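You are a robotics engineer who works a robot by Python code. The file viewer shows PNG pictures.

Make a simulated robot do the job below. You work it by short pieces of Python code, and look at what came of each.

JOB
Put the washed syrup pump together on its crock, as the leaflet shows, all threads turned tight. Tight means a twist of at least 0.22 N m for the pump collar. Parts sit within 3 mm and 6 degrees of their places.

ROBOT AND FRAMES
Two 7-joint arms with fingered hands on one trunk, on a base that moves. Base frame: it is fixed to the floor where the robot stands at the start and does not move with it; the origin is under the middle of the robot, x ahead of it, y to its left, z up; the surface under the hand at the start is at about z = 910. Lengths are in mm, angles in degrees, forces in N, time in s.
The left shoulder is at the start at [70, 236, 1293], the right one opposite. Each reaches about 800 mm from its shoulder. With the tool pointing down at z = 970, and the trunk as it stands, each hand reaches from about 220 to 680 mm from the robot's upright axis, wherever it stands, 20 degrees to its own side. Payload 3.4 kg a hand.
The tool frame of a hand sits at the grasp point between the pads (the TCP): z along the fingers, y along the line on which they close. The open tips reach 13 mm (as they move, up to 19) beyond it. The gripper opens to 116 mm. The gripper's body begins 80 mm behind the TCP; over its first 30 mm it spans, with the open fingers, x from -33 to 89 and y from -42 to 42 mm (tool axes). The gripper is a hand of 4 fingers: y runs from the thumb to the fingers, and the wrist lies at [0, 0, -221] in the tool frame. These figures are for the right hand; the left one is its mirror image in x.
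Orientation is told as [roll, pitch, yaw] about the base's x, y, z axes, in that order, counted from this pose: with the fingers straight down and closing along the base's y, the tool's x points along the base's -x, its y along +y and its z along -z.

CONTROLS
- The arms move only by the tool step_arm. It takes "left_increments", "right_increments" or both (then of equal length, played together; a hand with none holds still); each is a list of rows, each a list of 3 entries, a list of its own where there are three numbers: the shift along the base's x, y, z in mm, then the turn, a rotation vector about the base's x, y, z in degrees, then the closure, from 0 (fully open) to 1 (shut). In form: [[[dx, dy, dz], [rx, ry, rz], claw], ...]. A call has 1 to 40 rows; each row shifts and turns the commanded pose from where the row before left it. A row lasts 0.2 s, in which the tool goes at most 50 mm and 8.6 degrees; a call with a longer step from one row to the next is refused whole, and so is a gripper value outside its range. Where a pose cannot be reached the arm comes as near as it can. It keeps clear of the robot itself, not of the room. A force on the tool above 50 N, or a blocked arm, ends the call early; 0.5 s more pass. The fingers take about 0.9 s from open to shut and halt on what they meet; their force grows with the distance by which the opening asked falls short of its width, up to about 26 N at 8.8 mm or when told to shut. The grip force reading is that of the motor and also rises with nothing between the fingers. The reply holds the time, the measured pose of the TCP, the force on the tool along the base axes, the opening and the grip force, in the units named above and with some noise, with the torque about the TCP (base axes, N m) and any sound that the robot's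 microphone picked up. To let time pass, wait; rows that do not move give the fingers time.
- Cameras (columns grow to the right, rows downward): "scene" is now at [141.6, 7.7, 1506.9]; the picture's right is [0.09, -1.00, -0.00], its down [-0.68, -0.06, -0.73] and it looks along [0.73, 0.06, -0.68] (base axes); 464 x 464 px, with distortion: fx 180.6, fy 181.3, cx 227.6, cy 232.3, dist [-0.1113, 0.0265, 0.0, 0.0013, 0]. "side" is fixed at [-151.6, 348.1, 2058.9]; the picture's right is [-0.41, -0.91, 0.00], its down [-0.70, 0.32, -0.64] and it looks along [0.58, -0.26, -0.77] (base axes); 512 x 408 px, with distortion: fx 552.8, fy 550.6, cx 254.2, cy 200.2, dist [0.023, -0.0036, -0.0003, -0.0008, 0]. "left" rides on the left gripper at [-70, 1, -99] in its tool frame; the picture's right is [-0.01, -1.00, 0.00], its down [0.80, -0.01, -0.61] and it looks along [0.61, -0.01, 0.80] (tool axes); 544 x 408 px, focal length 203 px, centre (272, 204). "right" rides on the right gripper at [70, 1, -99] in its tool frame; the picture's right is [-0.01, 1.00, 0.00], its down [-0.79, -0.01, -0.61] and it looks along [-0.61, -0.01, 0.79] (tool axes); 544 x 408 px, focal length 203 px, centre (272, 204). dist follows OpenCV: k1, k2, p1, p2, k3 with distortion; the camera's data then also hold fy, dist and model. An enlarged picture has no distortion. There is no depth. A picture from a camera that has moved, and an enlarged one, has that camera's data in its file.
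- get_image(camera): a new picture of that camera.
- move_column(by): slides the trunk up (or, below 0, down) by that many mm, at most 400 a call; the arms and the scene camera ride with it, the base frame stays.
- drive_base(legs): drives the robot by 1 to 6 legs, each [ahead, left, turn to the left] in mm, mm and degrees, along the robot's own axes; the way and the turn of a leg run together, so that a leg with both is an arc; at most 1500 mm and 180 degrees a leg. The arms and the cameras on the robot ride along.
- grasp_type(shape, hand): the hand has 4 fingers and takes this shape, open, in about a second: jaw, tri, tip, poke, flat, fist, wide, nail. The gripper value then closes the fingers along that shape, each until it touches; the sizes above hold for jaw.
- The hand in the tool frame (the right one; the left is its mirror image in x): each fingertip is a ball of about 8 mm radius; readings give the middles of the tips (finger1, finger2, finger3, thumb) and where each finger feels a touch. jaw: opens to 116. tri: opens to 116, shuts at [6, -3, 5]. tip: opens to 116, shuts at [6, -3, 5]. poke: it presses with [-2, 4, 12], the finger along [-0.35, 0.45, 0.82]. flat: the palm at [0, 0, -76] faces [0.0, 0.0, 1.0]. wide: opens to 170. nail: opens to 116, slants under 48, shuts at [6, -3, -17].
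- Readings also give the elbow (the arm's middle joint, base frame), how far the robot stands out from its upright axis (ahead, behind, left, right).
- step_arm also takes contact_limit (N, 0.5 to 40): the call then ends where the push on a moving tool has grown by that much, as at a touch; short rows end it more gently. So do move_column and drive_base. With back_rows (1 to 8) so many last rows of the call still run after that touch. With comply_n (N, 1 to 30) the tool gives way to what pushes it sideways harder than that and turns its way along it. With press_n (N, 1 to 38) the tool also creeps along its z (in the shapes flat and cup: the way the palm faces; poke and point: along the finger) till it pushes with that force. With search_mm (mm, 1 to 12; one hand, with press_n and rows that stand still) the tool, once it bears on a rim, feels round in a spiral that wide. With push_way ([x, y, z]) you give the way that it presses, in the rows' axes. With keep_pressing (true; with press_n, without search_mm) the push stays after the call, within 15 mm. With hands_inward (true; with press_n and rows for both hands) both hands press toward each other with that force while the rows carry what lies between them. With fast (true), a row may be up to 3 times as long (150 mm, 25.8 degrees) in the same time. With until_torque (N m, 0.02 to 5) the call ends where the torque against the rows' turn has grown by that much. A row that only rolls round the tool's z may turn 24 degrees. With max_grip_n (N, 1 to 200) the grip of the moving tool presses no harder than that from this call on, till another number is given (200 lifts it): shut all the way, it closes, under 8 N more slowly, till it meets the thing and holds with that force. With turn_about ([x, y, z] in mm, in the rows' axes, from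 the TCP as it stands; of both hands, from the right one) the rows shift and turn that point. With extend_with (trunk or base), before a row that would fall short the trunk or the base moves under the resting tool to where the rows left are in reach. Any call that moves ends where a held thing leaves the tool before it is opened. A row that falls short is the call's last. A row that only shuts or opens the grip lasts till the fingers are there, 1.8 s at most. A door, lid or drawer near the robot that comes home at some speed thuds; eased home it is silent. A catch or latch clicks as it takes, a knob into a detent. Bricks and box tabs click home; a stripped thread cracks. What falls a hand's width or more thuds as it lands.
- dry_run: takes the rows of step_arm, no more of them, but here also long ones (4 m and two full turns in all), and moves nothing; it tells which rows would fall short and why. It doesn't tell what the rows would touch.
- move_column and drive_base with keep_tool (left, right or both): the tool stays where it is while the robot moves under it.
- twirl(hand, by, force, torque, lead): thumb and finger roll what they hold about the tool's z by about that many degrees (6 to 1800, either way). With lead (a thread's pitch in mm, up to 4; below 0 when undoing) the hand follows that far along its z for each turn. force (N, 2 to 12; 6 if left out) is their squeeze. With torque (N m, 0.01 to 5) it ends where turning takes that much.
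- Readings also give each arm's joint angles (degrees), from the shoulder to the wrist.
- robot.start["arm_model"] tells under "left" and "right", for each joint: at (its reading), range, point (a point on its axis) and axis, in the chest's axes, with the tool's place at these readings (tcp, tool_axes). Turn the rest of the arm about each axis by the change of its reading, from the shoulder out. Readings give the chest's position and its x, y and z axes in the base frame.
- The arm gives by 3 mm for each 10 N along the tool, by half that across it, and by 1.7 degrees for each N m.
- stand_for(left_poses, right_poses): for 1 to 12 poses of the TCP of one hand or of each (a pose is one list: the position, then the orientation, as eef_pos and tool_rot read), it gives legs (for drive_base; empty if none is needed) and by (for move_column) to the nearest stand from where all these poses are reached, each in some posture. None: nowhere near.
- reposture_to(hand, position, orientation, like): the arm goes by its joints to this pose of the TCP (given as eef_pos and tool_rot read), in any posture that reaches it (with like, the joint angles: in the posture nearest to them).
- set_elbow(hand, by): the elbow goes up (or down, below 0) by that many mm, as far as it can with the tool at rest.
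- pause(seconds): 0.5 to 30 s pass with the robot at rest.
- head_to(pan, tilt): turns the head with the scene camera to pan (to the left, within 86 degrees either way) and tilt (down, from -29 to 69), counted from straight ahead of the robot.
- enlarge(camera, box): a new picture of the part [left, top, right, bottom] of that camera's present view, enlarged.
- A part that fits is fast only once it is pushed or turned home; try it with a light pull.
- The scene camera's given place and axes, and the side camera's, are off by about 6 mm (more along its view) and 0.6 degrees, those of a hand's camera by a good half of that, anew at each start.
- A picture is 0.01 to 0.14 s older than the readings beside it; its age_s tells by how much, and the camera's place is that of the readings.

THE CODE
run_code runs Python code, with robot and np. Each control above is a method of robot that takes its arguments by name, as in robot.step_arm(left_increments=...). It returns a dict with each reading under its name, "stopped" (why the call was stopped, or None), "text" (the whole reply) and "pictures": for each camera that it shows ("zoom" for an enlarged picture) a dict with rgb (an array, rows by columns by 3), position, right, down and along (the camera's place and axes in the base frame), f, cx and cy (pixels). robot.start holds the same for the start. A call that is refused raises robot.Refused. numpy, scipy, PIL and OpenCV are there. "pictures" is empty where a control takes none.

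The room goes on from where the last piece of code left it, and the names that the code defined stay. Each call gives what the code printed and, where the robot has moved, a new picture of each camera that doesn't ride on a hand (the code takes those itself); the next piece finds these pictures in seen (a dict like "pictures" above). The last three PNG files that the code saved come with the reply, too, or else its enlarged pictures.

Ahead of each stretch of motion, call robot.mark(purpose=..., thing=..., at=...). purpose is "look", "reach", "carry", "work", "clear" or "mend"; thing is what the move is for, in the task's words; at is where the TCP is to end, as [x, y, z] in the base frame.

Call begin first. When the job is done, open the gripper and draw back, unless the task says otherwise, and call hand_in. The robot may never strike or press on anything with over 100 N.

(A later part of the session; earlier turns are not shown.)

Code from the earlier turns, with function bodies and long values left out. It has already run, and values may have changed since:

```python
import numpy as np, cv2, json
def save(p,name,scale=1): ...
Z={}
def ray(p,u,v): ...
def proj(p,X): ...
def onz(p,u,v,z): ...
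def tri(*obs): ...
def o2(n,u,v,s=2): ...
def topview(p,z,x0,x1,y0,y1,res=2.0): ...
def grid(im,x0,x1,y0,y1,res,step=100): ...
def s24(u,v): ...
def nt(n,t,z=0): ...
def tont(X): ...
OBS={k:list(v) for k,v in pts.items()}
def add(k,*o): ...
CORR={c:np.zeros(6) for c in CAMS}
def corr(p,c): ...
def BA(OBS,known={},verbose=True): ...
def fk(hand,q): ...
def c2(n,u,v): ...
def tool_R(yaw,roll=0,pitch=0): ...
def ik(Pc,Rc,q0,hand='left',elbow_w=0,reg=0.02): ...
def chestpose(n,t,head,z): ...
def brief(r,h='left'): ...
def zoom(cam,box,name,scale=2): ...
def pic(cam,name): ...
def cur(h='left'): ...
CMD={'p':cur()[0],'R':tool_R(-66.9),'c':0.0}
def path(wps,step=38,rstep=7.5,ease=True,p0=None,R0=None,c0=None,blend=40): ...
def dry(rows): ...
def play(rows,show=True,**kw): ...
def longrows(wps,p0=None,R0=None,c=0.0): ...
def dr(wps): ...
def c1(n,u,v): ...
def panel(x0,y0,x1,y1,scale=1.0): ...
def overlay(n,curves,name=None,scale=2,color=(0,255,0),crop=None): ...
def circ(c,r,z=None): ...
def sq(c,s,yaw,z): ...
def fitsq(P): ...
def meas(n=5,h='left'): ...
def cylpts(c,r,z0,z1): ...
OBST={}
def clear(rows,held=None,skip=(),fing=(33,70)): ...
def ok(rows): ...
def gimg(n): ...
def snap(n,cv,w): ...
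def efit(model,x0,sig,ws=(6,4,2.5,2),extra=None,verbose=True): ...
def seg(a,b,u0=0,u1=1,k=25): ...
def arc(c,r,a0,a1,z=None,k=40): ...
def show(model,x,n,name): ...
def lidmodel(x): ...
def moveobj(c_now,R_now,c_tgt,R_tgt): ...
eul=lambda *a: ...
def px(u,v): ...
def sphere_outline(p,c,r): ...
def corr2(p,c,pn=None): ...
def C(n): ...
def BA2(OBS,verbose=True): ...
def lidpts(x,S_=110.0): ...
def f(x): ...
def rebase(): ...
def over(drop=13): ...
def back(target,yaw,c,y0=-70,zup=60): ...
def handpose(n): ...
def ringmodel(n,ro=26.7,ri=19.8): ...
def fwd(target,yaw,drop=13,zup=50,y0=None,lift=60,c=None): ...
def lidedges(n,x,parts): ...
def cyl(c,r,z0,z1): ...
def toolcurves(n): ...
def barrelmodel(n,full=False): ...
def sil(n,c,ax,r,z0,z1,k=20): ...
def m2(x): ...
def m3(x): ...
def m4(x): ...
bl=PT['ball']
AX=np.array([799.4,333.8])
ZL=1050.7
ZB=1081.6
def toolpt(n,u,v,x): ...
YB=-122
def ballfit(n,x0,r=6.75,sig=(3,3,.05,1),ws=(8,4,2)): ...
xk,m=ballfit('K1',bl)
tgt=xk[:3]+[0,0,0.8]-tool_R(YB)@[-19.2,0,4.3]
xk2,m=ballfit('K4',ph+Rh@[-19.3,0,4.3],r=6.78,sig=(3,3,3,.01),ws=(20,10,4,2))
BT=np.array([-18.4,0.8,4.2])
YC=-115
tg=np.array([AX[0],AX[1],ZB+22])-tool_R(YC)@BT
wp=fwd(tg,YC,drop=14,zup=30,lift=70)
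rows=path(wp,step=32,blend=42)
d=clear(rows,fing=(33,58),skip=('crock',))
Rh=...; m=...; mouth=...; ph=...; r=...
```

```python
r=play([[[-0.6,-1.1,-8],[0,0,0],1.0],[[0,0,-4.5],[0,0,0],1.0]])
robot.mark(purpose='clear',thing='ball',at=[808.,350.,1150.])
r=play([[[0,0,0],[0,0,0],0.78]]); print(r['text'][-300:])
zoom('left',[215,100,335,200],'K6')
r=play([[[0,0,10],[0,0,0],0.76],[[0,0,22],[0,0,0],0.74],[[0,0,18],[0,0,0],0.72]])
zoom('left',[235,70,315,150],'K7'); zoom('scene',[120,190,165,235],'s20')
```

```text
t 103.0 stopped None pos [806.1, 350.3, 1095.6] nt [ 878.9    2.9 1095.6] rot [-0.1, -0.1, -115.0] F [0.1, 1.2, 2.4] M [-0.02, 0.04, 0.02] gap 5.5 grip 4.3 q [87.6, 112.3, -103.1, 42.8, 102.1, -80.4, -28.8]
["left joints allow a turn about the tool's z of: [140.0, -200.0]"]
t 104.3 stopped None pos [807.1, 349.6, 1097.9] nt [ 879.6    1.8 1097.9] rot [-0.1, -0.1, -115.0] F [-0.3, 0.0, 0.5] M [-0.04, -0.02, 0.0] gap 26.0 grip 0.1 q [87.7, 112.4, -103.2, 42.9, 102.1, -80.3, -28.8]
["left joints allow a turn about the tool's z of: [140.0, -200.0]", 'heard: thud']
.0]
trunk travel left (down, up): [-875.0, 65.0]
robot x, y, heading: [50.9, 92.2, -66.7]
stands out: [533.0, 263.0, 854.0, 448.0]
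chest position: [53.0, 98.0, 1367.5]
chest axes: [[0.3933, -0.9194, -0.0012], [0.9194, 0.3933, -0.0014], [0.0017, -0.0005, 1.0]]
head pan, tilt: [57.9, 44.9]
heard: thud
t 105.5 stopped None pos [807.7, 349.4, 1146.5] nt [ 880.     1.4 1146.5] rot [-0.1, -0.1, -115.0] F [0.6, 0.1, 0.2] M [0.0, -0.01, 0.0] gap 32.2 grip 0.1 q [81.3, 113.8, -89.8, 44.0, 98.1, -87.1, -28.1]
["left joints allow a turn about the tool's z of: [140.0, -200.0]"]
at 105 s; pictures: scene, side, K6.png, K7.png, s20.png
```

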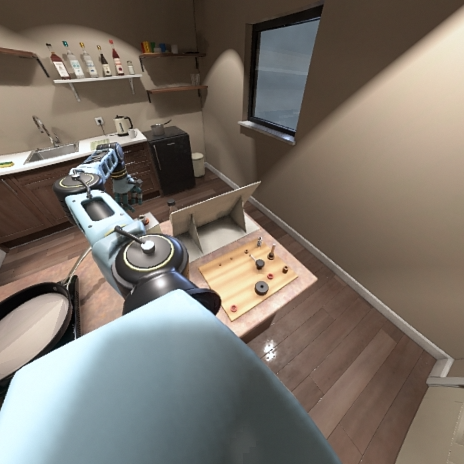

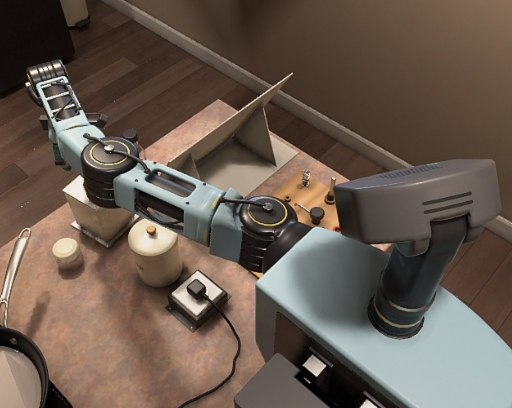

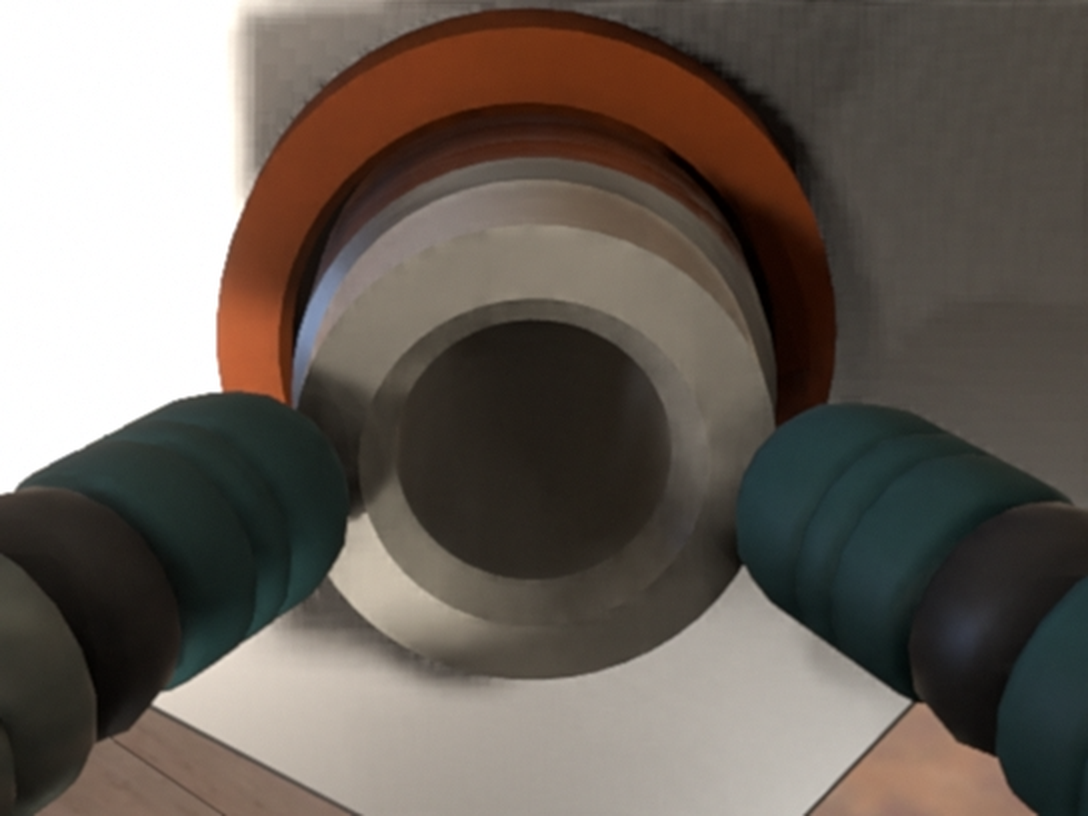

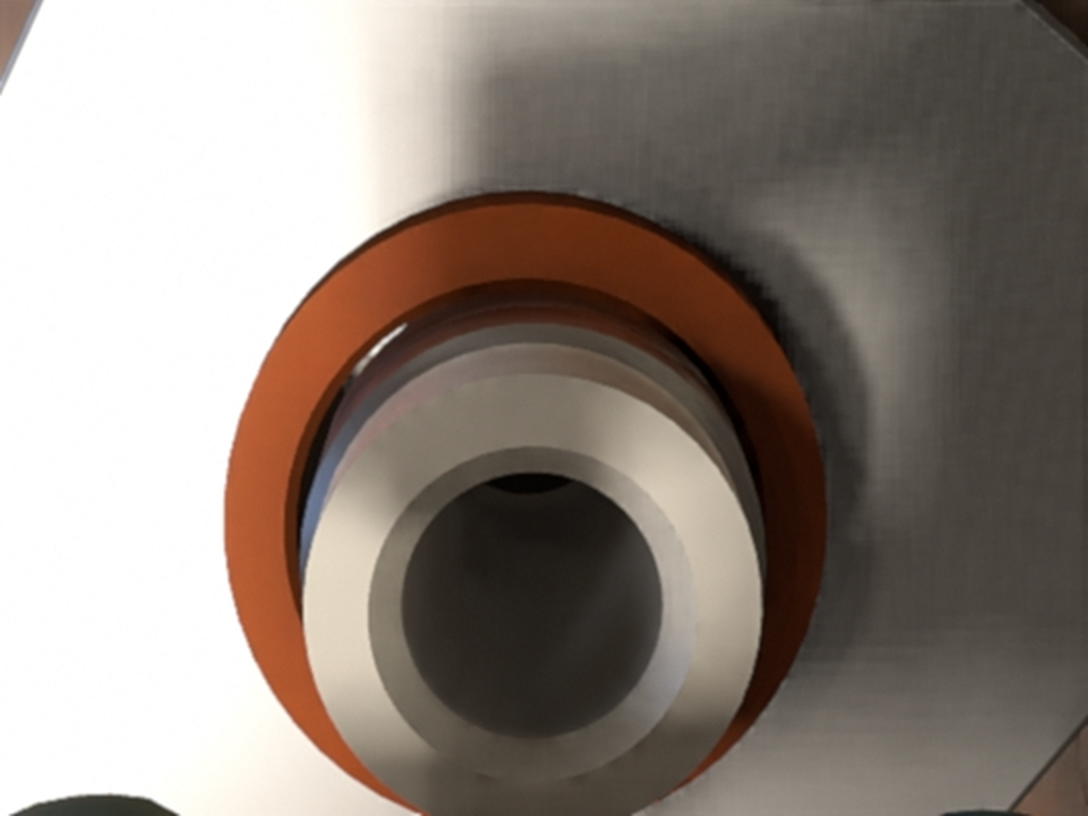

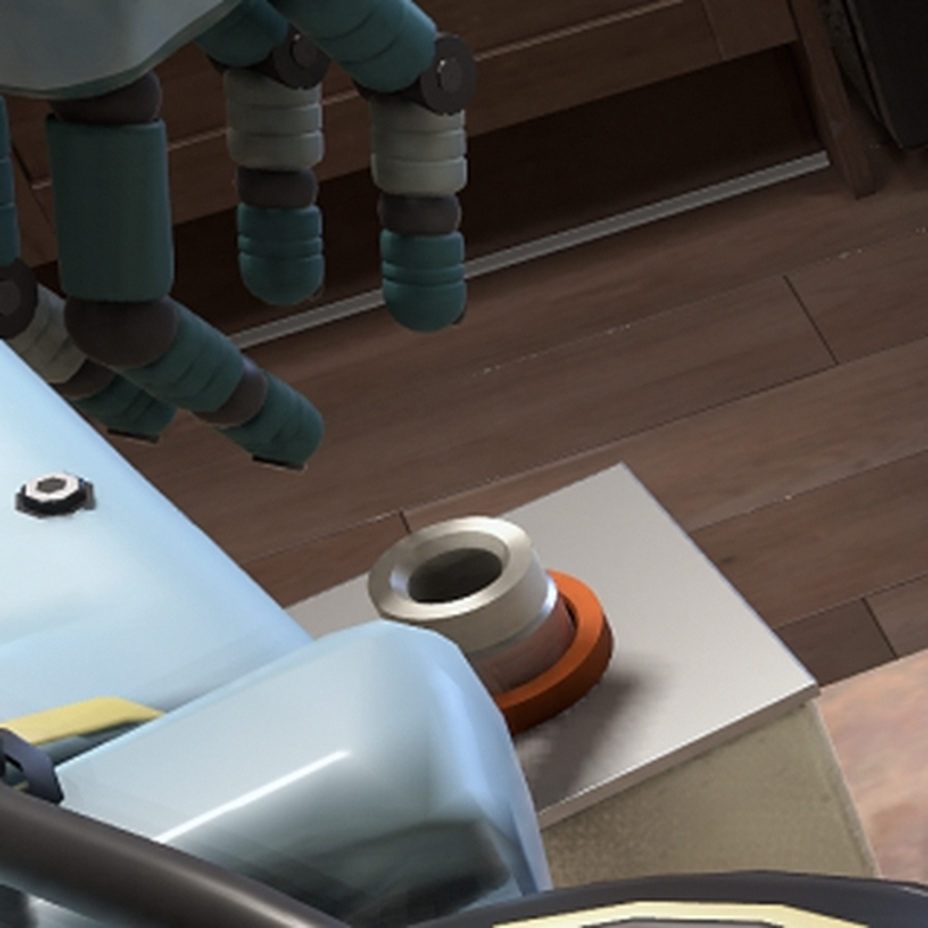

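```python
add('ball',('K1',568,333)); add('spring top',('K0',283,141))
PT=BA2(OBS,verbose=False); sp=PT['spring top']; print(sp,PT['ball'],PT['stem top'])
rebase(); YS=-70
tgt=np.array([sp[0],sp[1],1000])-tool_R(YS)@[-19,0,0]
w=over()
rows=path([(w[0],tool_R(-106),0.72),(w[1],tool_R(-94),0.72),(nt(580,-220,1195),tool_R(-82),0.72),(tgt+nt(-3,20,70),tool_R(YS-2),0.72),(tgt,tool_R(YS),0.72)],step=38,blend=40)
d=clear(rows,fing=(33,62))
if ok(rows) and d>12:
    robot.mark(purpose='reach',thing='spring',at=[float(tgt[0]),float(tgt[1]),966.])
    r=play(rows); print(r['left_fingertips'],r['left_elbow']); zoom('left',[215,85,335,205],'P1'); zoom('scene',[235,222,285,262],'s21')
    overlay('P1',cyl(sp,9,sp[2],921),'P1.png')
```

```text
cost 65.9 398 {'side': [4.67, 0.46, 1.38, -0.1, -0.04, -0.07], 'scene': [-4.27, 1.75, -8.94, -0.13, -0.21, 0.23], 'left': [-1.06, 1.25, -1.59, 0.23, 0.23, -0.24], 'right': [0.04, 3.24, 4.03, 0.08, -0.01, 0.06]}
[ 690.90850994 -190.29755432  970.36594783] [ 661.54715552 -121.48700749  936.68586645] [ 613.20833791 -223.85162526 1010.2680755 ]
clearance {'leaflet': (23, 8), 'piston': (22, 19), 'spring': (15, 19), 'head': (51, 19), 'crock': (56, 0)}
20 every row is in reach
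t 110.0 stopped None pos [681.5, -171.8, 1000.2] nt [ 558.  -427.4 1000.2] rot [-0.1, 0.4, -69.9] F [0.4, 0.1, 0.1] M [-0.03, 0.02, -0.02] gap 32.7 grip 0.0 q [58.7, 63.4, -71.8, 69.0, 80.8, -76.0, 91.5]
["left joints allow a turn about the tool's z of: [260.0, -80.0]"]
[[-18.7, 23.7, 5.0], [18.8, 24.3, 4.1], [19.6, -23.7, 4.6], [-18.3, -24.6, 4.8]] [560.3, 96.1, 1303.2]
at 110 s; pictures: scene, side, s21.png, P1.png
```

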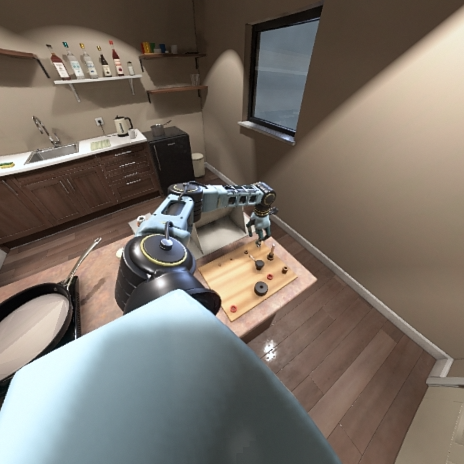

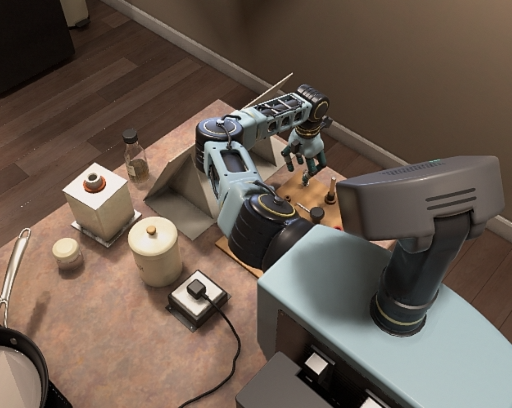

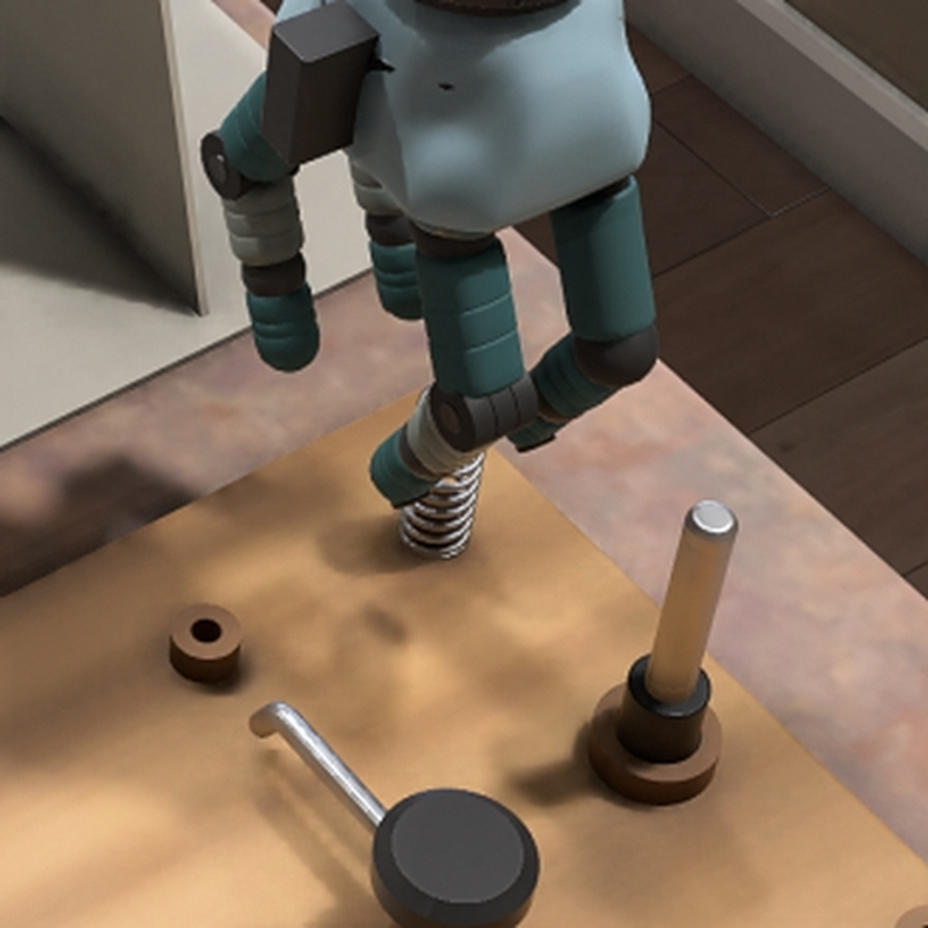

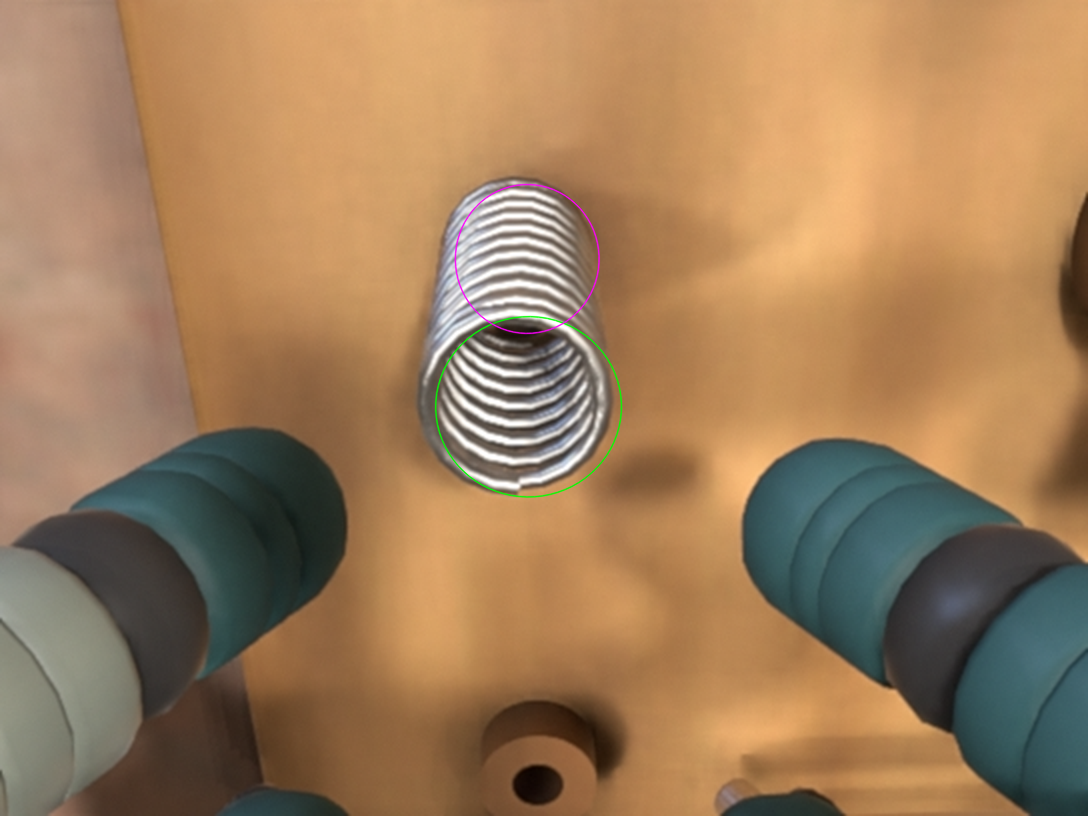

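```python
s0=onz(*c2('P1',516,402),970.4); print(s0)
def place_hand(n):
    ph,Rh=handpose(n); CMD['p']=(ph+cur()[0])/2; CMD['R']=cur()[1]
place_hand('P1')
tgt=s0+[0,0,-10]-tool_R(YS)@[-18.8,0,4.5]
r=play(path([(tgt+[0,0,16],tool_R(YS),0.73),(tgt,tool_R(YS),0.75)],step=14,blend=4)); print(r['left_fingertips'],r.get('left_touch'))
zoom('left',[215,110,335,210],'P2')
ph,Rh=handpose('P2'); print(Rh.T@(s0-ph))
overlay('P2',cyl(s0,9.2,s0[2],921),'P2.png')
```

```text
[ 692.28786733 -190.63251218  970.4       ]
t 111.4 stopped None pos [687.0, -172.4, 963.7] nt [ 562.8 -430.1  963.7] rot [0.1, -0.3, -69.9] F [1.2, -0.4, 0.6] M [0.0, 0.03, -0.02] gap 29.7 grip 0.1 q [55.6, 59.9, -72.0, 63.2, 80.2, -71.2, 89.2]
["left joints allow a turn about the tool's z of: [260.0, -80.0]"]
[[-19.4, 23.0, 4.2], [19.6, 22.9, 3.3], [19.3, -22.5, 4.8], [-18.2, -23.4, 5.6]] None
[-17.47622776  -1.14902264  -5.15133003]
at 111 s; pictures: scene, side, P2.png
```

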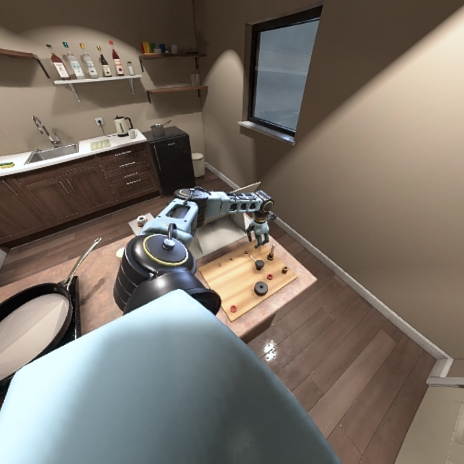

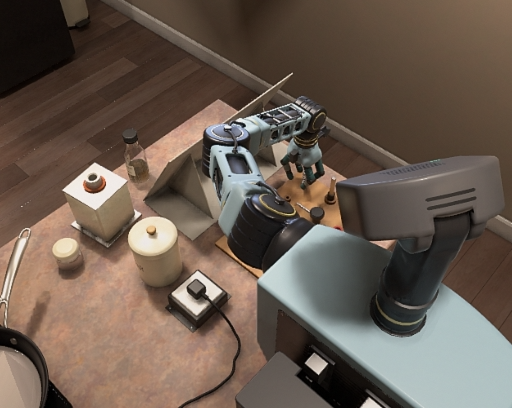

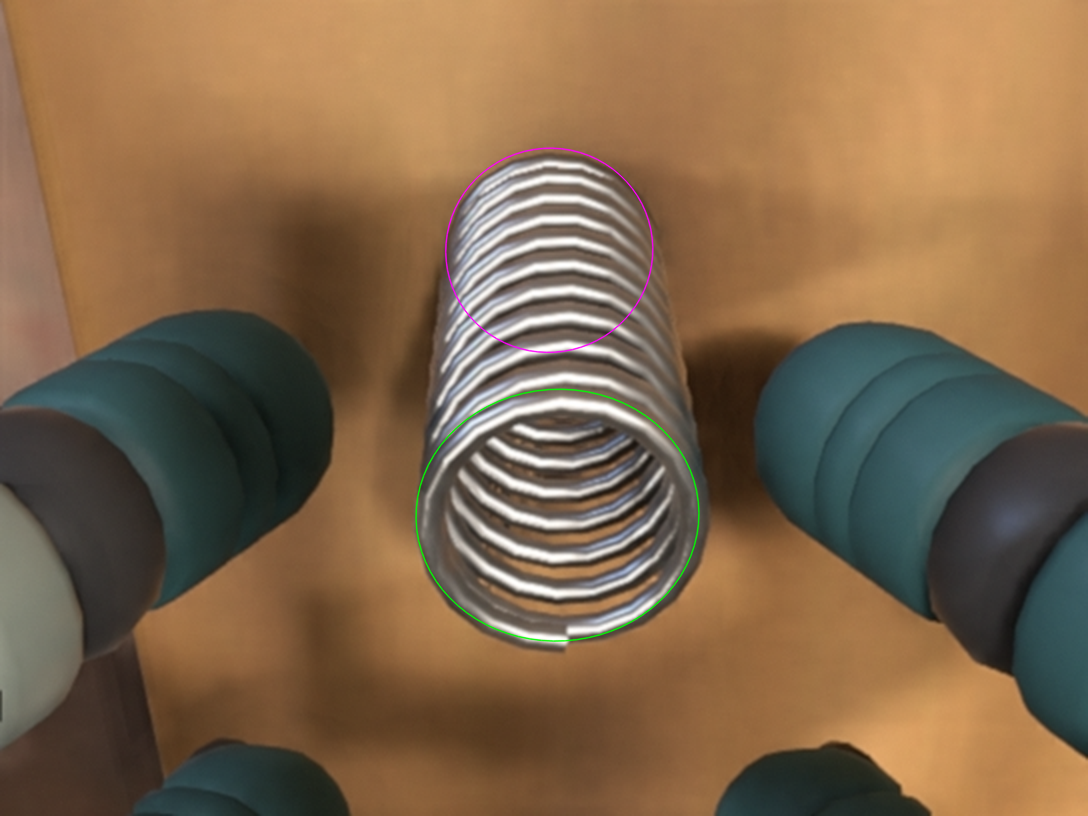

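```python
d=tool_R(YS)@np.array([1.3,-1.5,0])
r=play([[[float(v) for v in d],[0,0,0],0.79]])
r=play([[[0,0,0],[0,0,0],1.0]],max_grip_n=5); print(r['left_fingertips'],r.get('left_touch'))
robot.mark(purpose='carry',thing='spring',at=[float(AX[0]-14),float(AX[1]-12),1098.])
r=play([[[0,0,4],[0,0,0],1.0],[[0,0,9],[0,0,0],1.0],[[0,0,10],[0,0,0],1.0]]); print(r['left_fingertips'],r.get('left_touch'))
zoom('left',[215,110,335,210],'P3'); zoom('scene',[235,222,285,262],'s22')
ph,Rh=handpose('P3'); st=ph+Rh@[-18.6,0,-5.5]
overlay('P3',cyl(st,9.2,st[2],st[2]-49.5),'P3.png')
```

```text
t 112.2 stopped None pos [683.8, -171.7, 963.7] nt [ 560.1 -428.2  963.7] rot [0.1, -0.3, -69.9] F [-0.2, 0.3, 0.2] M [0.03, -0.02, -0.02] gap 25.8 grip 0.0 q [55.3, 60.3, -72.1, 64.3, 80.1, -71.0, 89.9]
["left joints allow a turn about the tool's z of: [260.0, -80.0]"]
t 113.3 stopped None pos [684.0, -171.7, 963.6] nt [ 560.3 -428.3  963.6] rot [0.1, -0.3, -69.9] F [-1.4, 0.1, -0.5] M [0.0, -0.03, -0.02] gap 11.7 grip 3.1 q [55.3, 60.3, -72.1, 64.3, 80.1, -71.1, 89.9]
["left joints allow a turn about the tool's z of: [260.0, -80.0]"]
[[-19.4, 18.0, 4.6], [18.7, 7.1, 5.2], [18.9, -9.0, 4.5], [-17.8, -16.3, 4.7]] [[-17.5, 9.9, 3.3], None, None, [-19.3, -9.6, 4.0]]
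t 114.5 stopped None pos [684.4, -171.2, 988.0] nt [ 560.9 -427.9  988. ] rot [0.2, -0.3, -69.9] F [-0.2, -0.9, 0.3] M [0.02, 0.05, -0.02] gap 9.1 grip 5.2 q [56.8, 62.6, -71.0, 67.7, 80.1, -74.0, 90.9]
["left joints allow a turn about the tool's z of: [260.0, -80.0]"]
[[-19.1, 15.4, 4.5], [18.9, 4.7, 3.5], [18.7, -7.0, 3.7], [-18.6, -15.1, 3.3]] [[-18.1, 10.7, 5.0], None, None, [-18.2, -9.0, 5.3]]
at 114 s; pictures: scene, side, s22.png, P3.png
```

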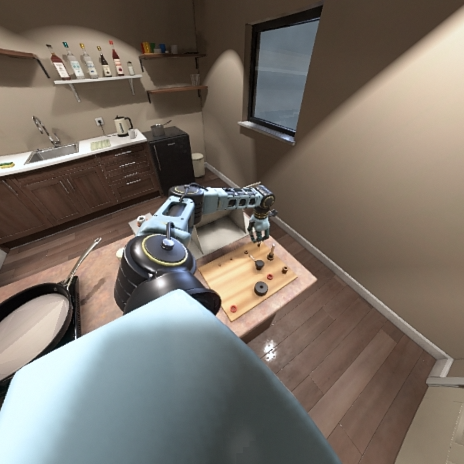

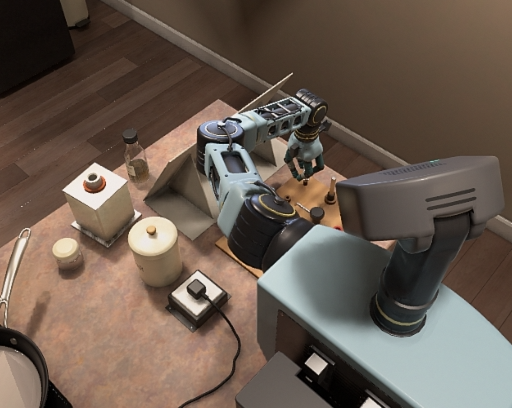

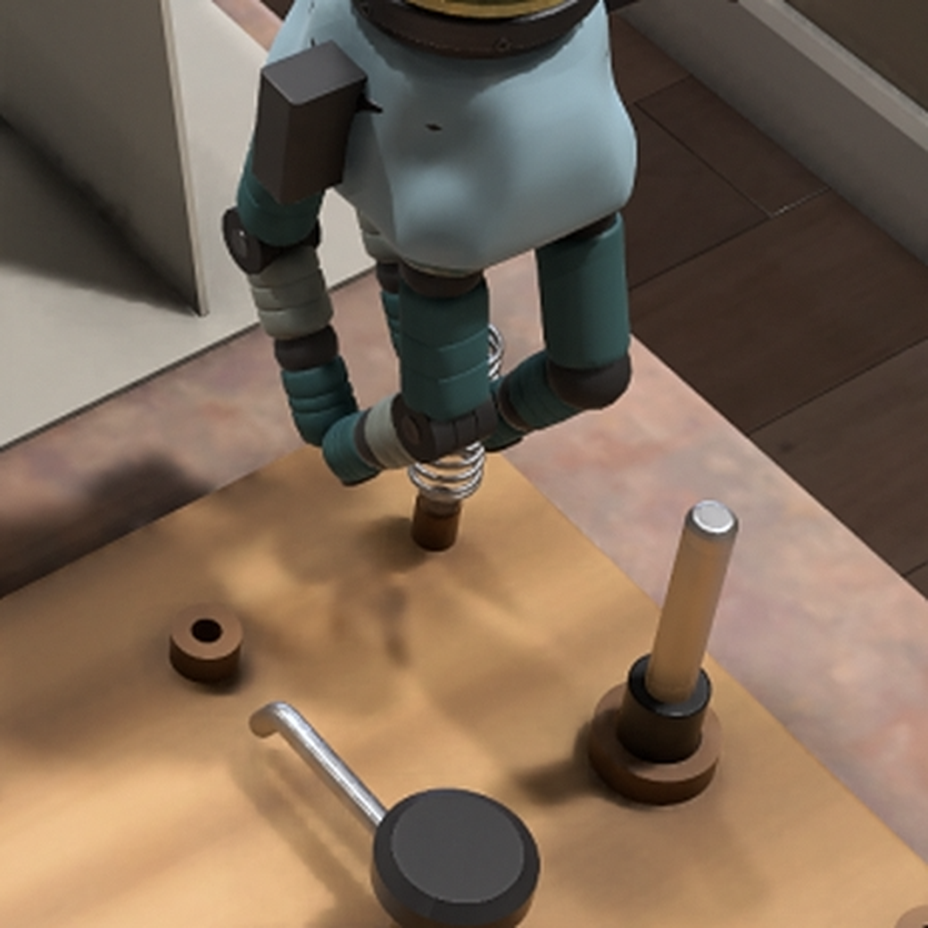

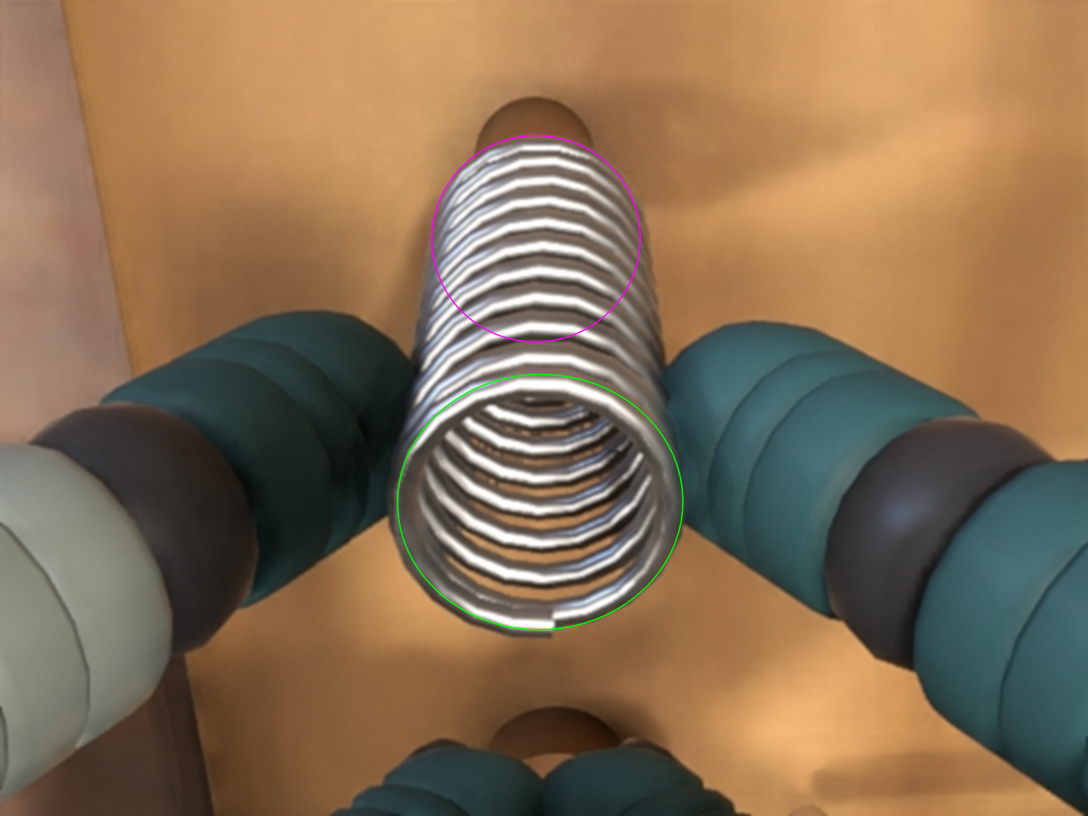

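```python
OBST.pop('spring',None); rebase(); p0=CMD['p'].copy(); YC=35
u=np.array([np.cos(np.radians(YC)),np.sin(np.radians(YC)),0]); lookp=np.array([AX[0],AX[1],1205])-68*u
rows=path([(p0+[0,0,50],None),(nt(560,-230,1225),tool_R(-30)),(nt(670,-90,1252),tool_R(5)),(nt(760,-38,1232),tool_R(28)),(lookp,tool_R(YC))],step=32,blend=40)
d=clear(rows,held=(29,0,45),fing=(33,58),skip=('crock',))
if ok(rows) and d>15:
    r=play(rows); print(r['left_fingertips'],r.get('left_touch'))
    uv=proj(corr(robot.get_image(camera='left')['pictures']['left'],CORR['left']),np.array([*AX,ZB])); print(uv)
    zoom('left',[uv[0]-30,max(0,uv[1]-25),uv[0]+30,uv[1]+25],'P4'); zoom('left',[215,110,335,210],'P5')
```

```text
clearance {'leaflet': (28, 17), 'piston': (23, 0), 'head': (52, 0)}
23 every row is in reach
t 119.5 stopped None pos [743.2, 294.6, 1204.6] nt [ 799.1  -23.4 1204.6] rot [-0.1, 0.1, 34.9] F [0.7, -0.1, -0.2] M [-0.03, 0.04, 0.0] gap 9.0 grip 5.2 q [74.0, 131.6, -78.6, 80.2, 100.5, -91.0, 141.4]
["left joints allow a turn about the tool's z of: [310.0, -30.0]"]
[[-19.1, 15.4, 4.5], [18.9, 4.7, 3.5], [18.7, -7.0, 3.7], [-18.6, -15.1, 3.3]] [[-16.8, 9.9, 4.4], None, None, [-19.4, -9.1, 4.9]]
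[274.08923255  52.18748644]
at 120 s; pictures: scene, side, P4.png, P5.png
```

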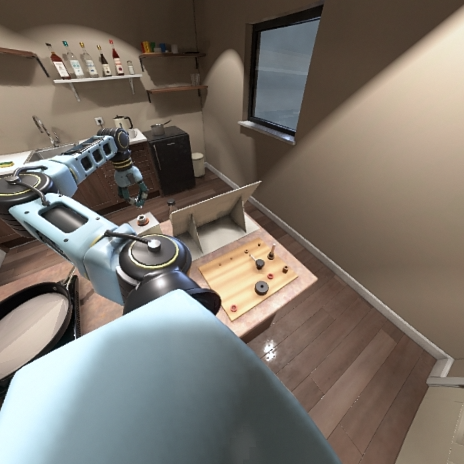

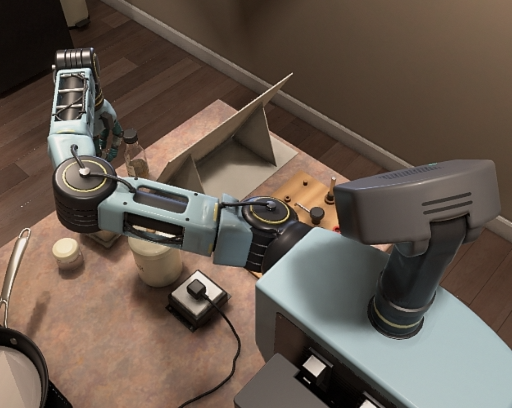

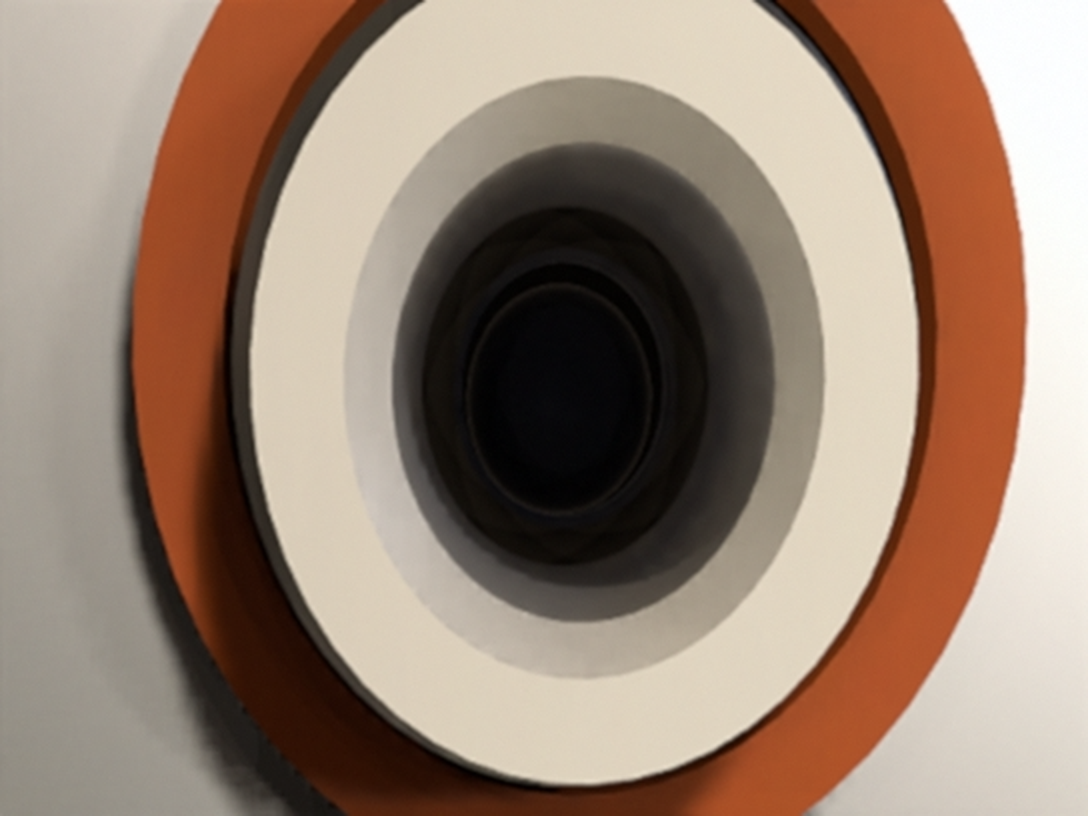

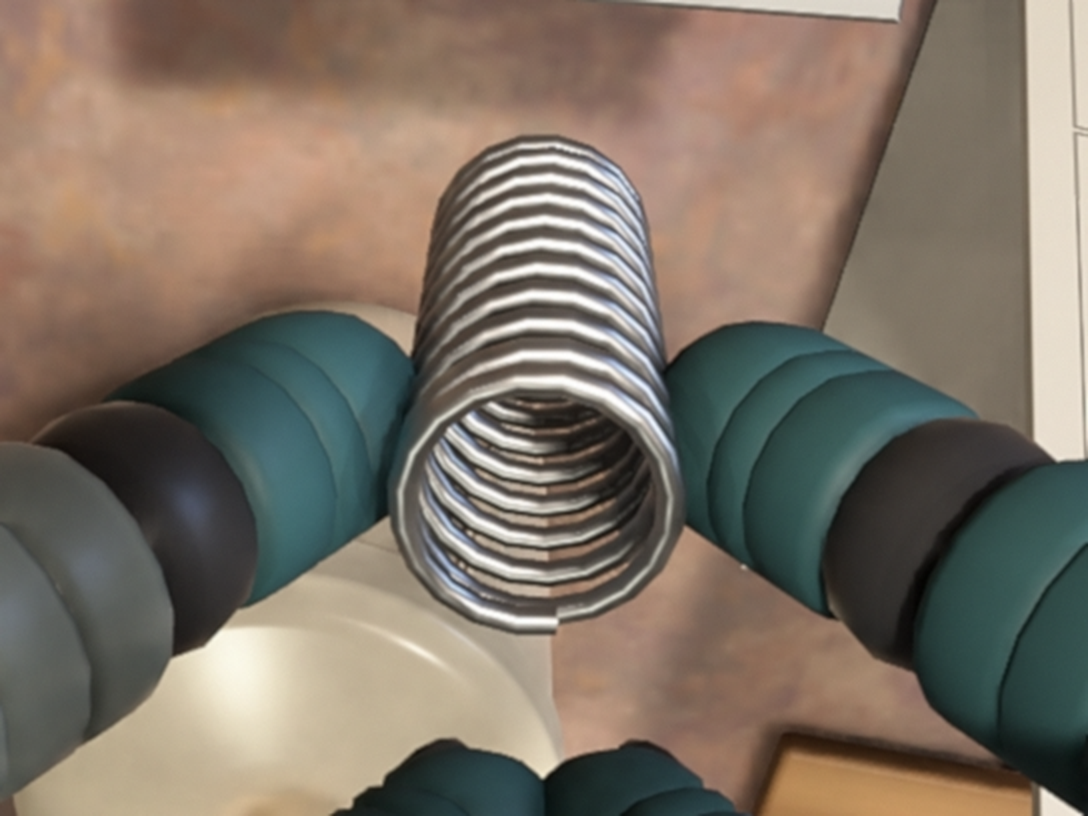

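```python
im=np.asarray(Z['P4']['rgb']).astype(float); print(im[190:210,270:290].mean((0,1)),im[120:130,270:290].mean((0,1)))
save(np.clip(im[80:320,170:400]*7,0,255),'o1.png',3)
pic('left','P6')
rebase(); SB=np.array([-18.5,0.0,44.]); 
tg=np.array([AX[0],AX[1],ZB+9])-tool_R(YC)@SB
rows=path([(tg+[0,0,25],None),(tg,None)],step=24,blend=14)
if im[190:210,270:290,2].mean()>im[190:210,270:290,0].mean()+2 and ok(rows):
    r=play(rows); zoom('left',[215,90,335,210],'P7'); zoom('scene',[120,185,165,230],'s23')
    y,m=mouth('P7',[*AX,ZB],YC)
    ph,Rh=handpose('P7'); sb=ph+Rh@SB; print('spring bottom',sb.round(1),'offset',(y-sb).round(1))
    overlay('P7',[q for _,q in m(y)]+cyl(sb,9.2,sb[2],sb[2]+49.8),'P7.png')
    overlay('s23',[circ(y,18.14),circ(y,13)]+cyl(sb,9.2,sb[2],sb[2]+49.8),'s23.png')
```

```text
[7.4225 7.24   9.8325] [18.935 15.98  14.26 ]
6 every row is in reach
t 121.2 stopped None pos [783.7, 321.6, 1134.7] nt [ 847.   -14.6 1134.7] rot [0.0, -0.1, 34.8] F [-0.5, 0.1, -0.9] M [-0.03, 0.05, -0.03] gap 9.0 grip 4.9 q [78.1, 121.7, -91.4, 62.8, 100.9, -82.4, 132.0]
["left joints allow a turn about the tool's z of: [300.0, -40.0]"]
fit [ 800.78  332.97 1086.24] res [(0.44, 35), (0.37, 38), (1.53, 31), (0.77, 13)]
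spring bottom [ 798.7  331.6 1091.2] offset [ 2.1  1.4 -5. ]
at 121 s; pictures: scene, side, P6.png, P7.png, s23.png
```

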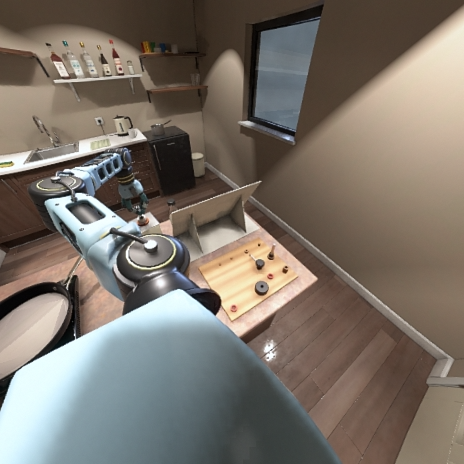

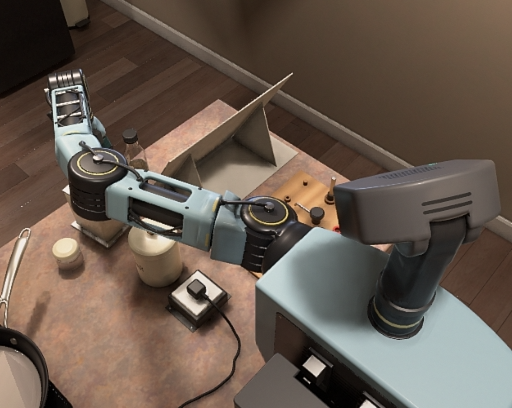

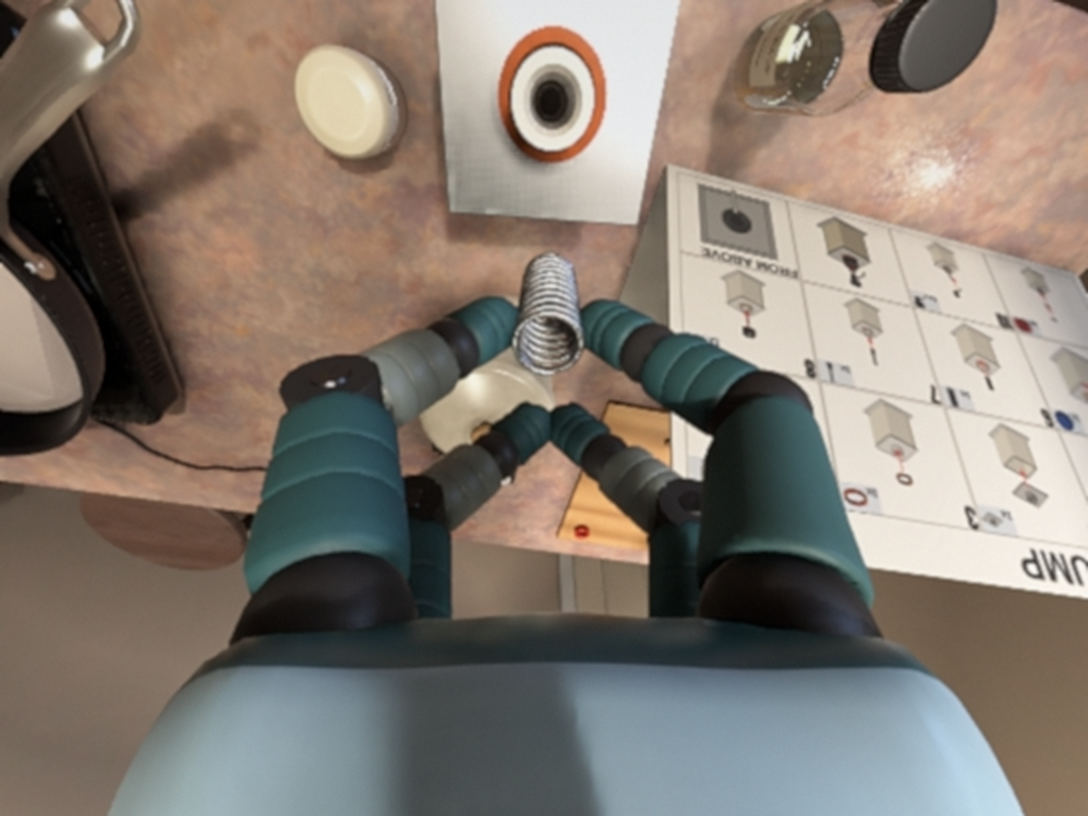

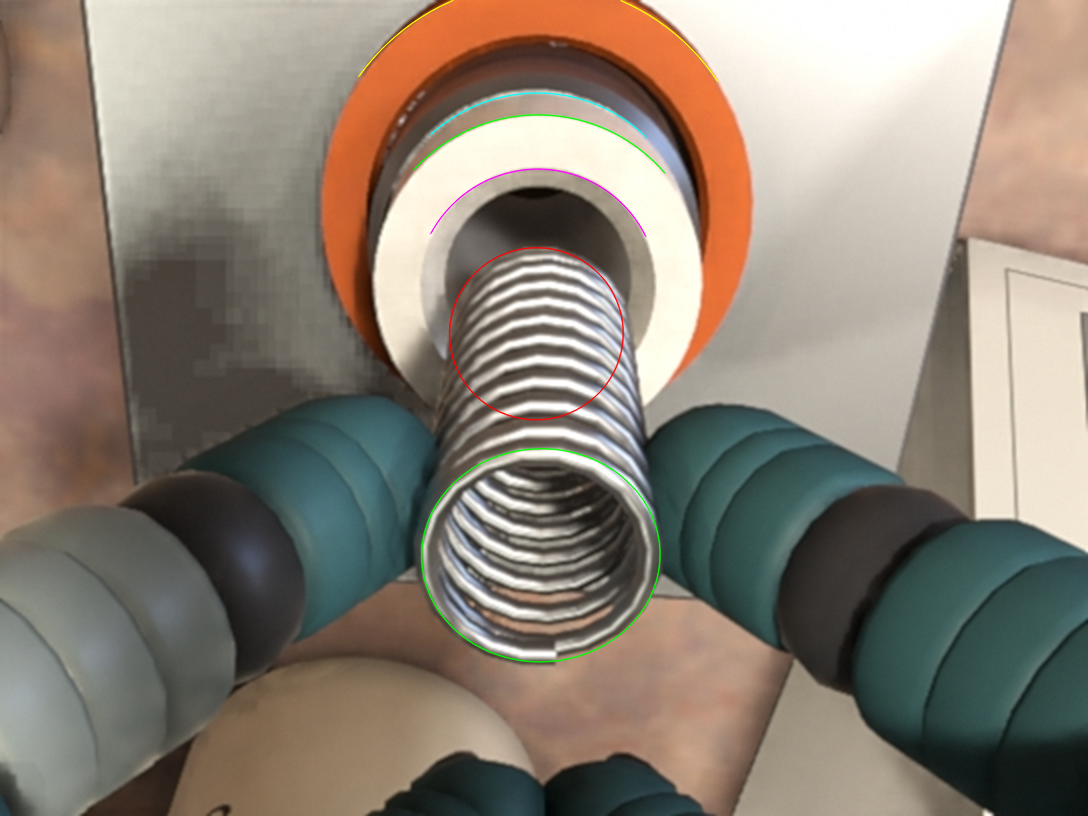

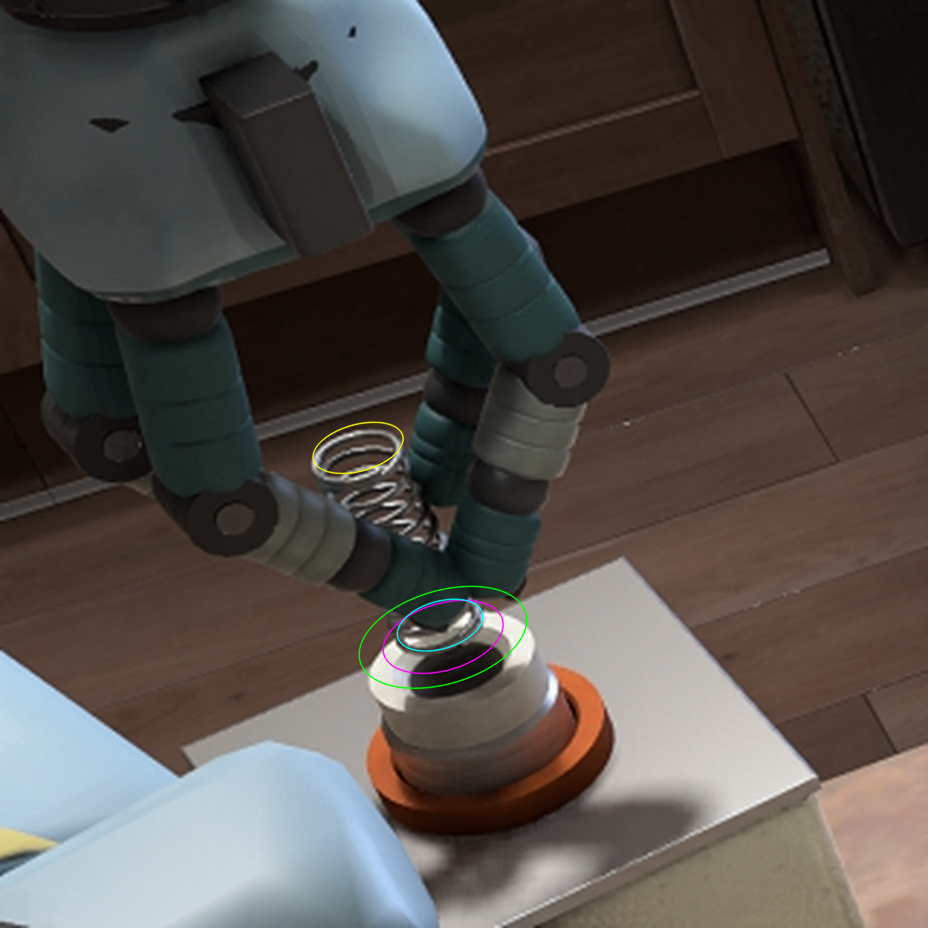

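```python
def mouth(n,x0,a,span=95,zs=.05):
    def m(x):
        c=x[:3]; return [(n,arc(c,18.14,a-span,a+span)),(n,arc(c,13.04,a-span,a+span))]
    return efit(m,x0,[3,3,zs],ws=(10,6,3,2)),m
y,m=mouth('P7',[*AX,ZB],YC); off=y-sb; print(off)
rows=[[[float(off[0]),float(off[1]),-4],[0,0,0],1.0]]+[[[0,0,-4.7],[0,0,0],1.0]]*7
r=play(rows,contact_limit=3); print(r['left_fingertips'],r.get('left_touch'))
zoom('left',[215,110,335,210],'P8')
if r['left_eef_pos'][2]<1104:
    robot.mark(purpose='clear',thing='spring',at=[784.,322.,1150.])
    r=play([[[0,0,0],[0,0,0],0.74]])
    r=play([[[0,0,10],[0,0,0],0.74],[[0,0,22],[0,0,0],0.75],[[0,0,20],[0,0,0],0.76]])
    zoom('left',[235,70,315,150],'P9')
```

```text
fit [ 800.05  332.31 1081.6 ] res [(0.01, 39), (0.01, 40)]
[ 1.39695498  0.72778917 -9.59894318]
t 123.4 stopped None pos [786.4, 323.6, 1098.5] nt [ 850.3  -13.8 1098.5] rot [0.0, -0.1, 34.8] F [-0.9, 0.5, -0.8] M [-0.06, 0.03, 0.0] gap 9.0 grip 5.0 q [81.0, 119.6, -98.9, 60.4, 102.3, -77.6, 130.7]
["left joints allow a turn about the tool's z of: [300.0, -40.0]"]
[[-19.1, 15.4, 4.5], [18.9, 4.7, 3.5], [18.7, -7.0, 3.7], [-18.6, -15.1, 3.3]] [[-18.2, 9.7, 4.8], None, None, [-19.1, -10.1, 4.9]]
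t 124.5 stopped None pos [786.4, 323.6, 1098.4] nt [ 850.3  -13.8 1098.4] rot [0.0, -0.2, 34.8] F [0.9, 0.6, 0.0] M [-0.02, 0.05, 0.0] gap 29.9 grip 0.0 q [81.0, 119.6, -98.9, 60.4, 102.3, -77.5, 130.7]
["left joints allow a turn about the tool's z of: [300.0, -40.0]"]
t 125.7 stopped None pos [785.7, 323.0, 1151.5] nt [ 849.4  -14.1 1151.5] rot [0.0, -0.2, 34.8] F [-0.8, 0.1, 0.1] M [0.0, 0.0, 0.03] gap 28.2 grip 0.0 q [76.6, 121.4, -88.3, 61.4, 100.7, -84.6, 131.3]
["left joints allow a turn about the tool's z of: [300.0, -40.0]"]
at 126 s; pictures: scene, side, P8.png, P9.png
```

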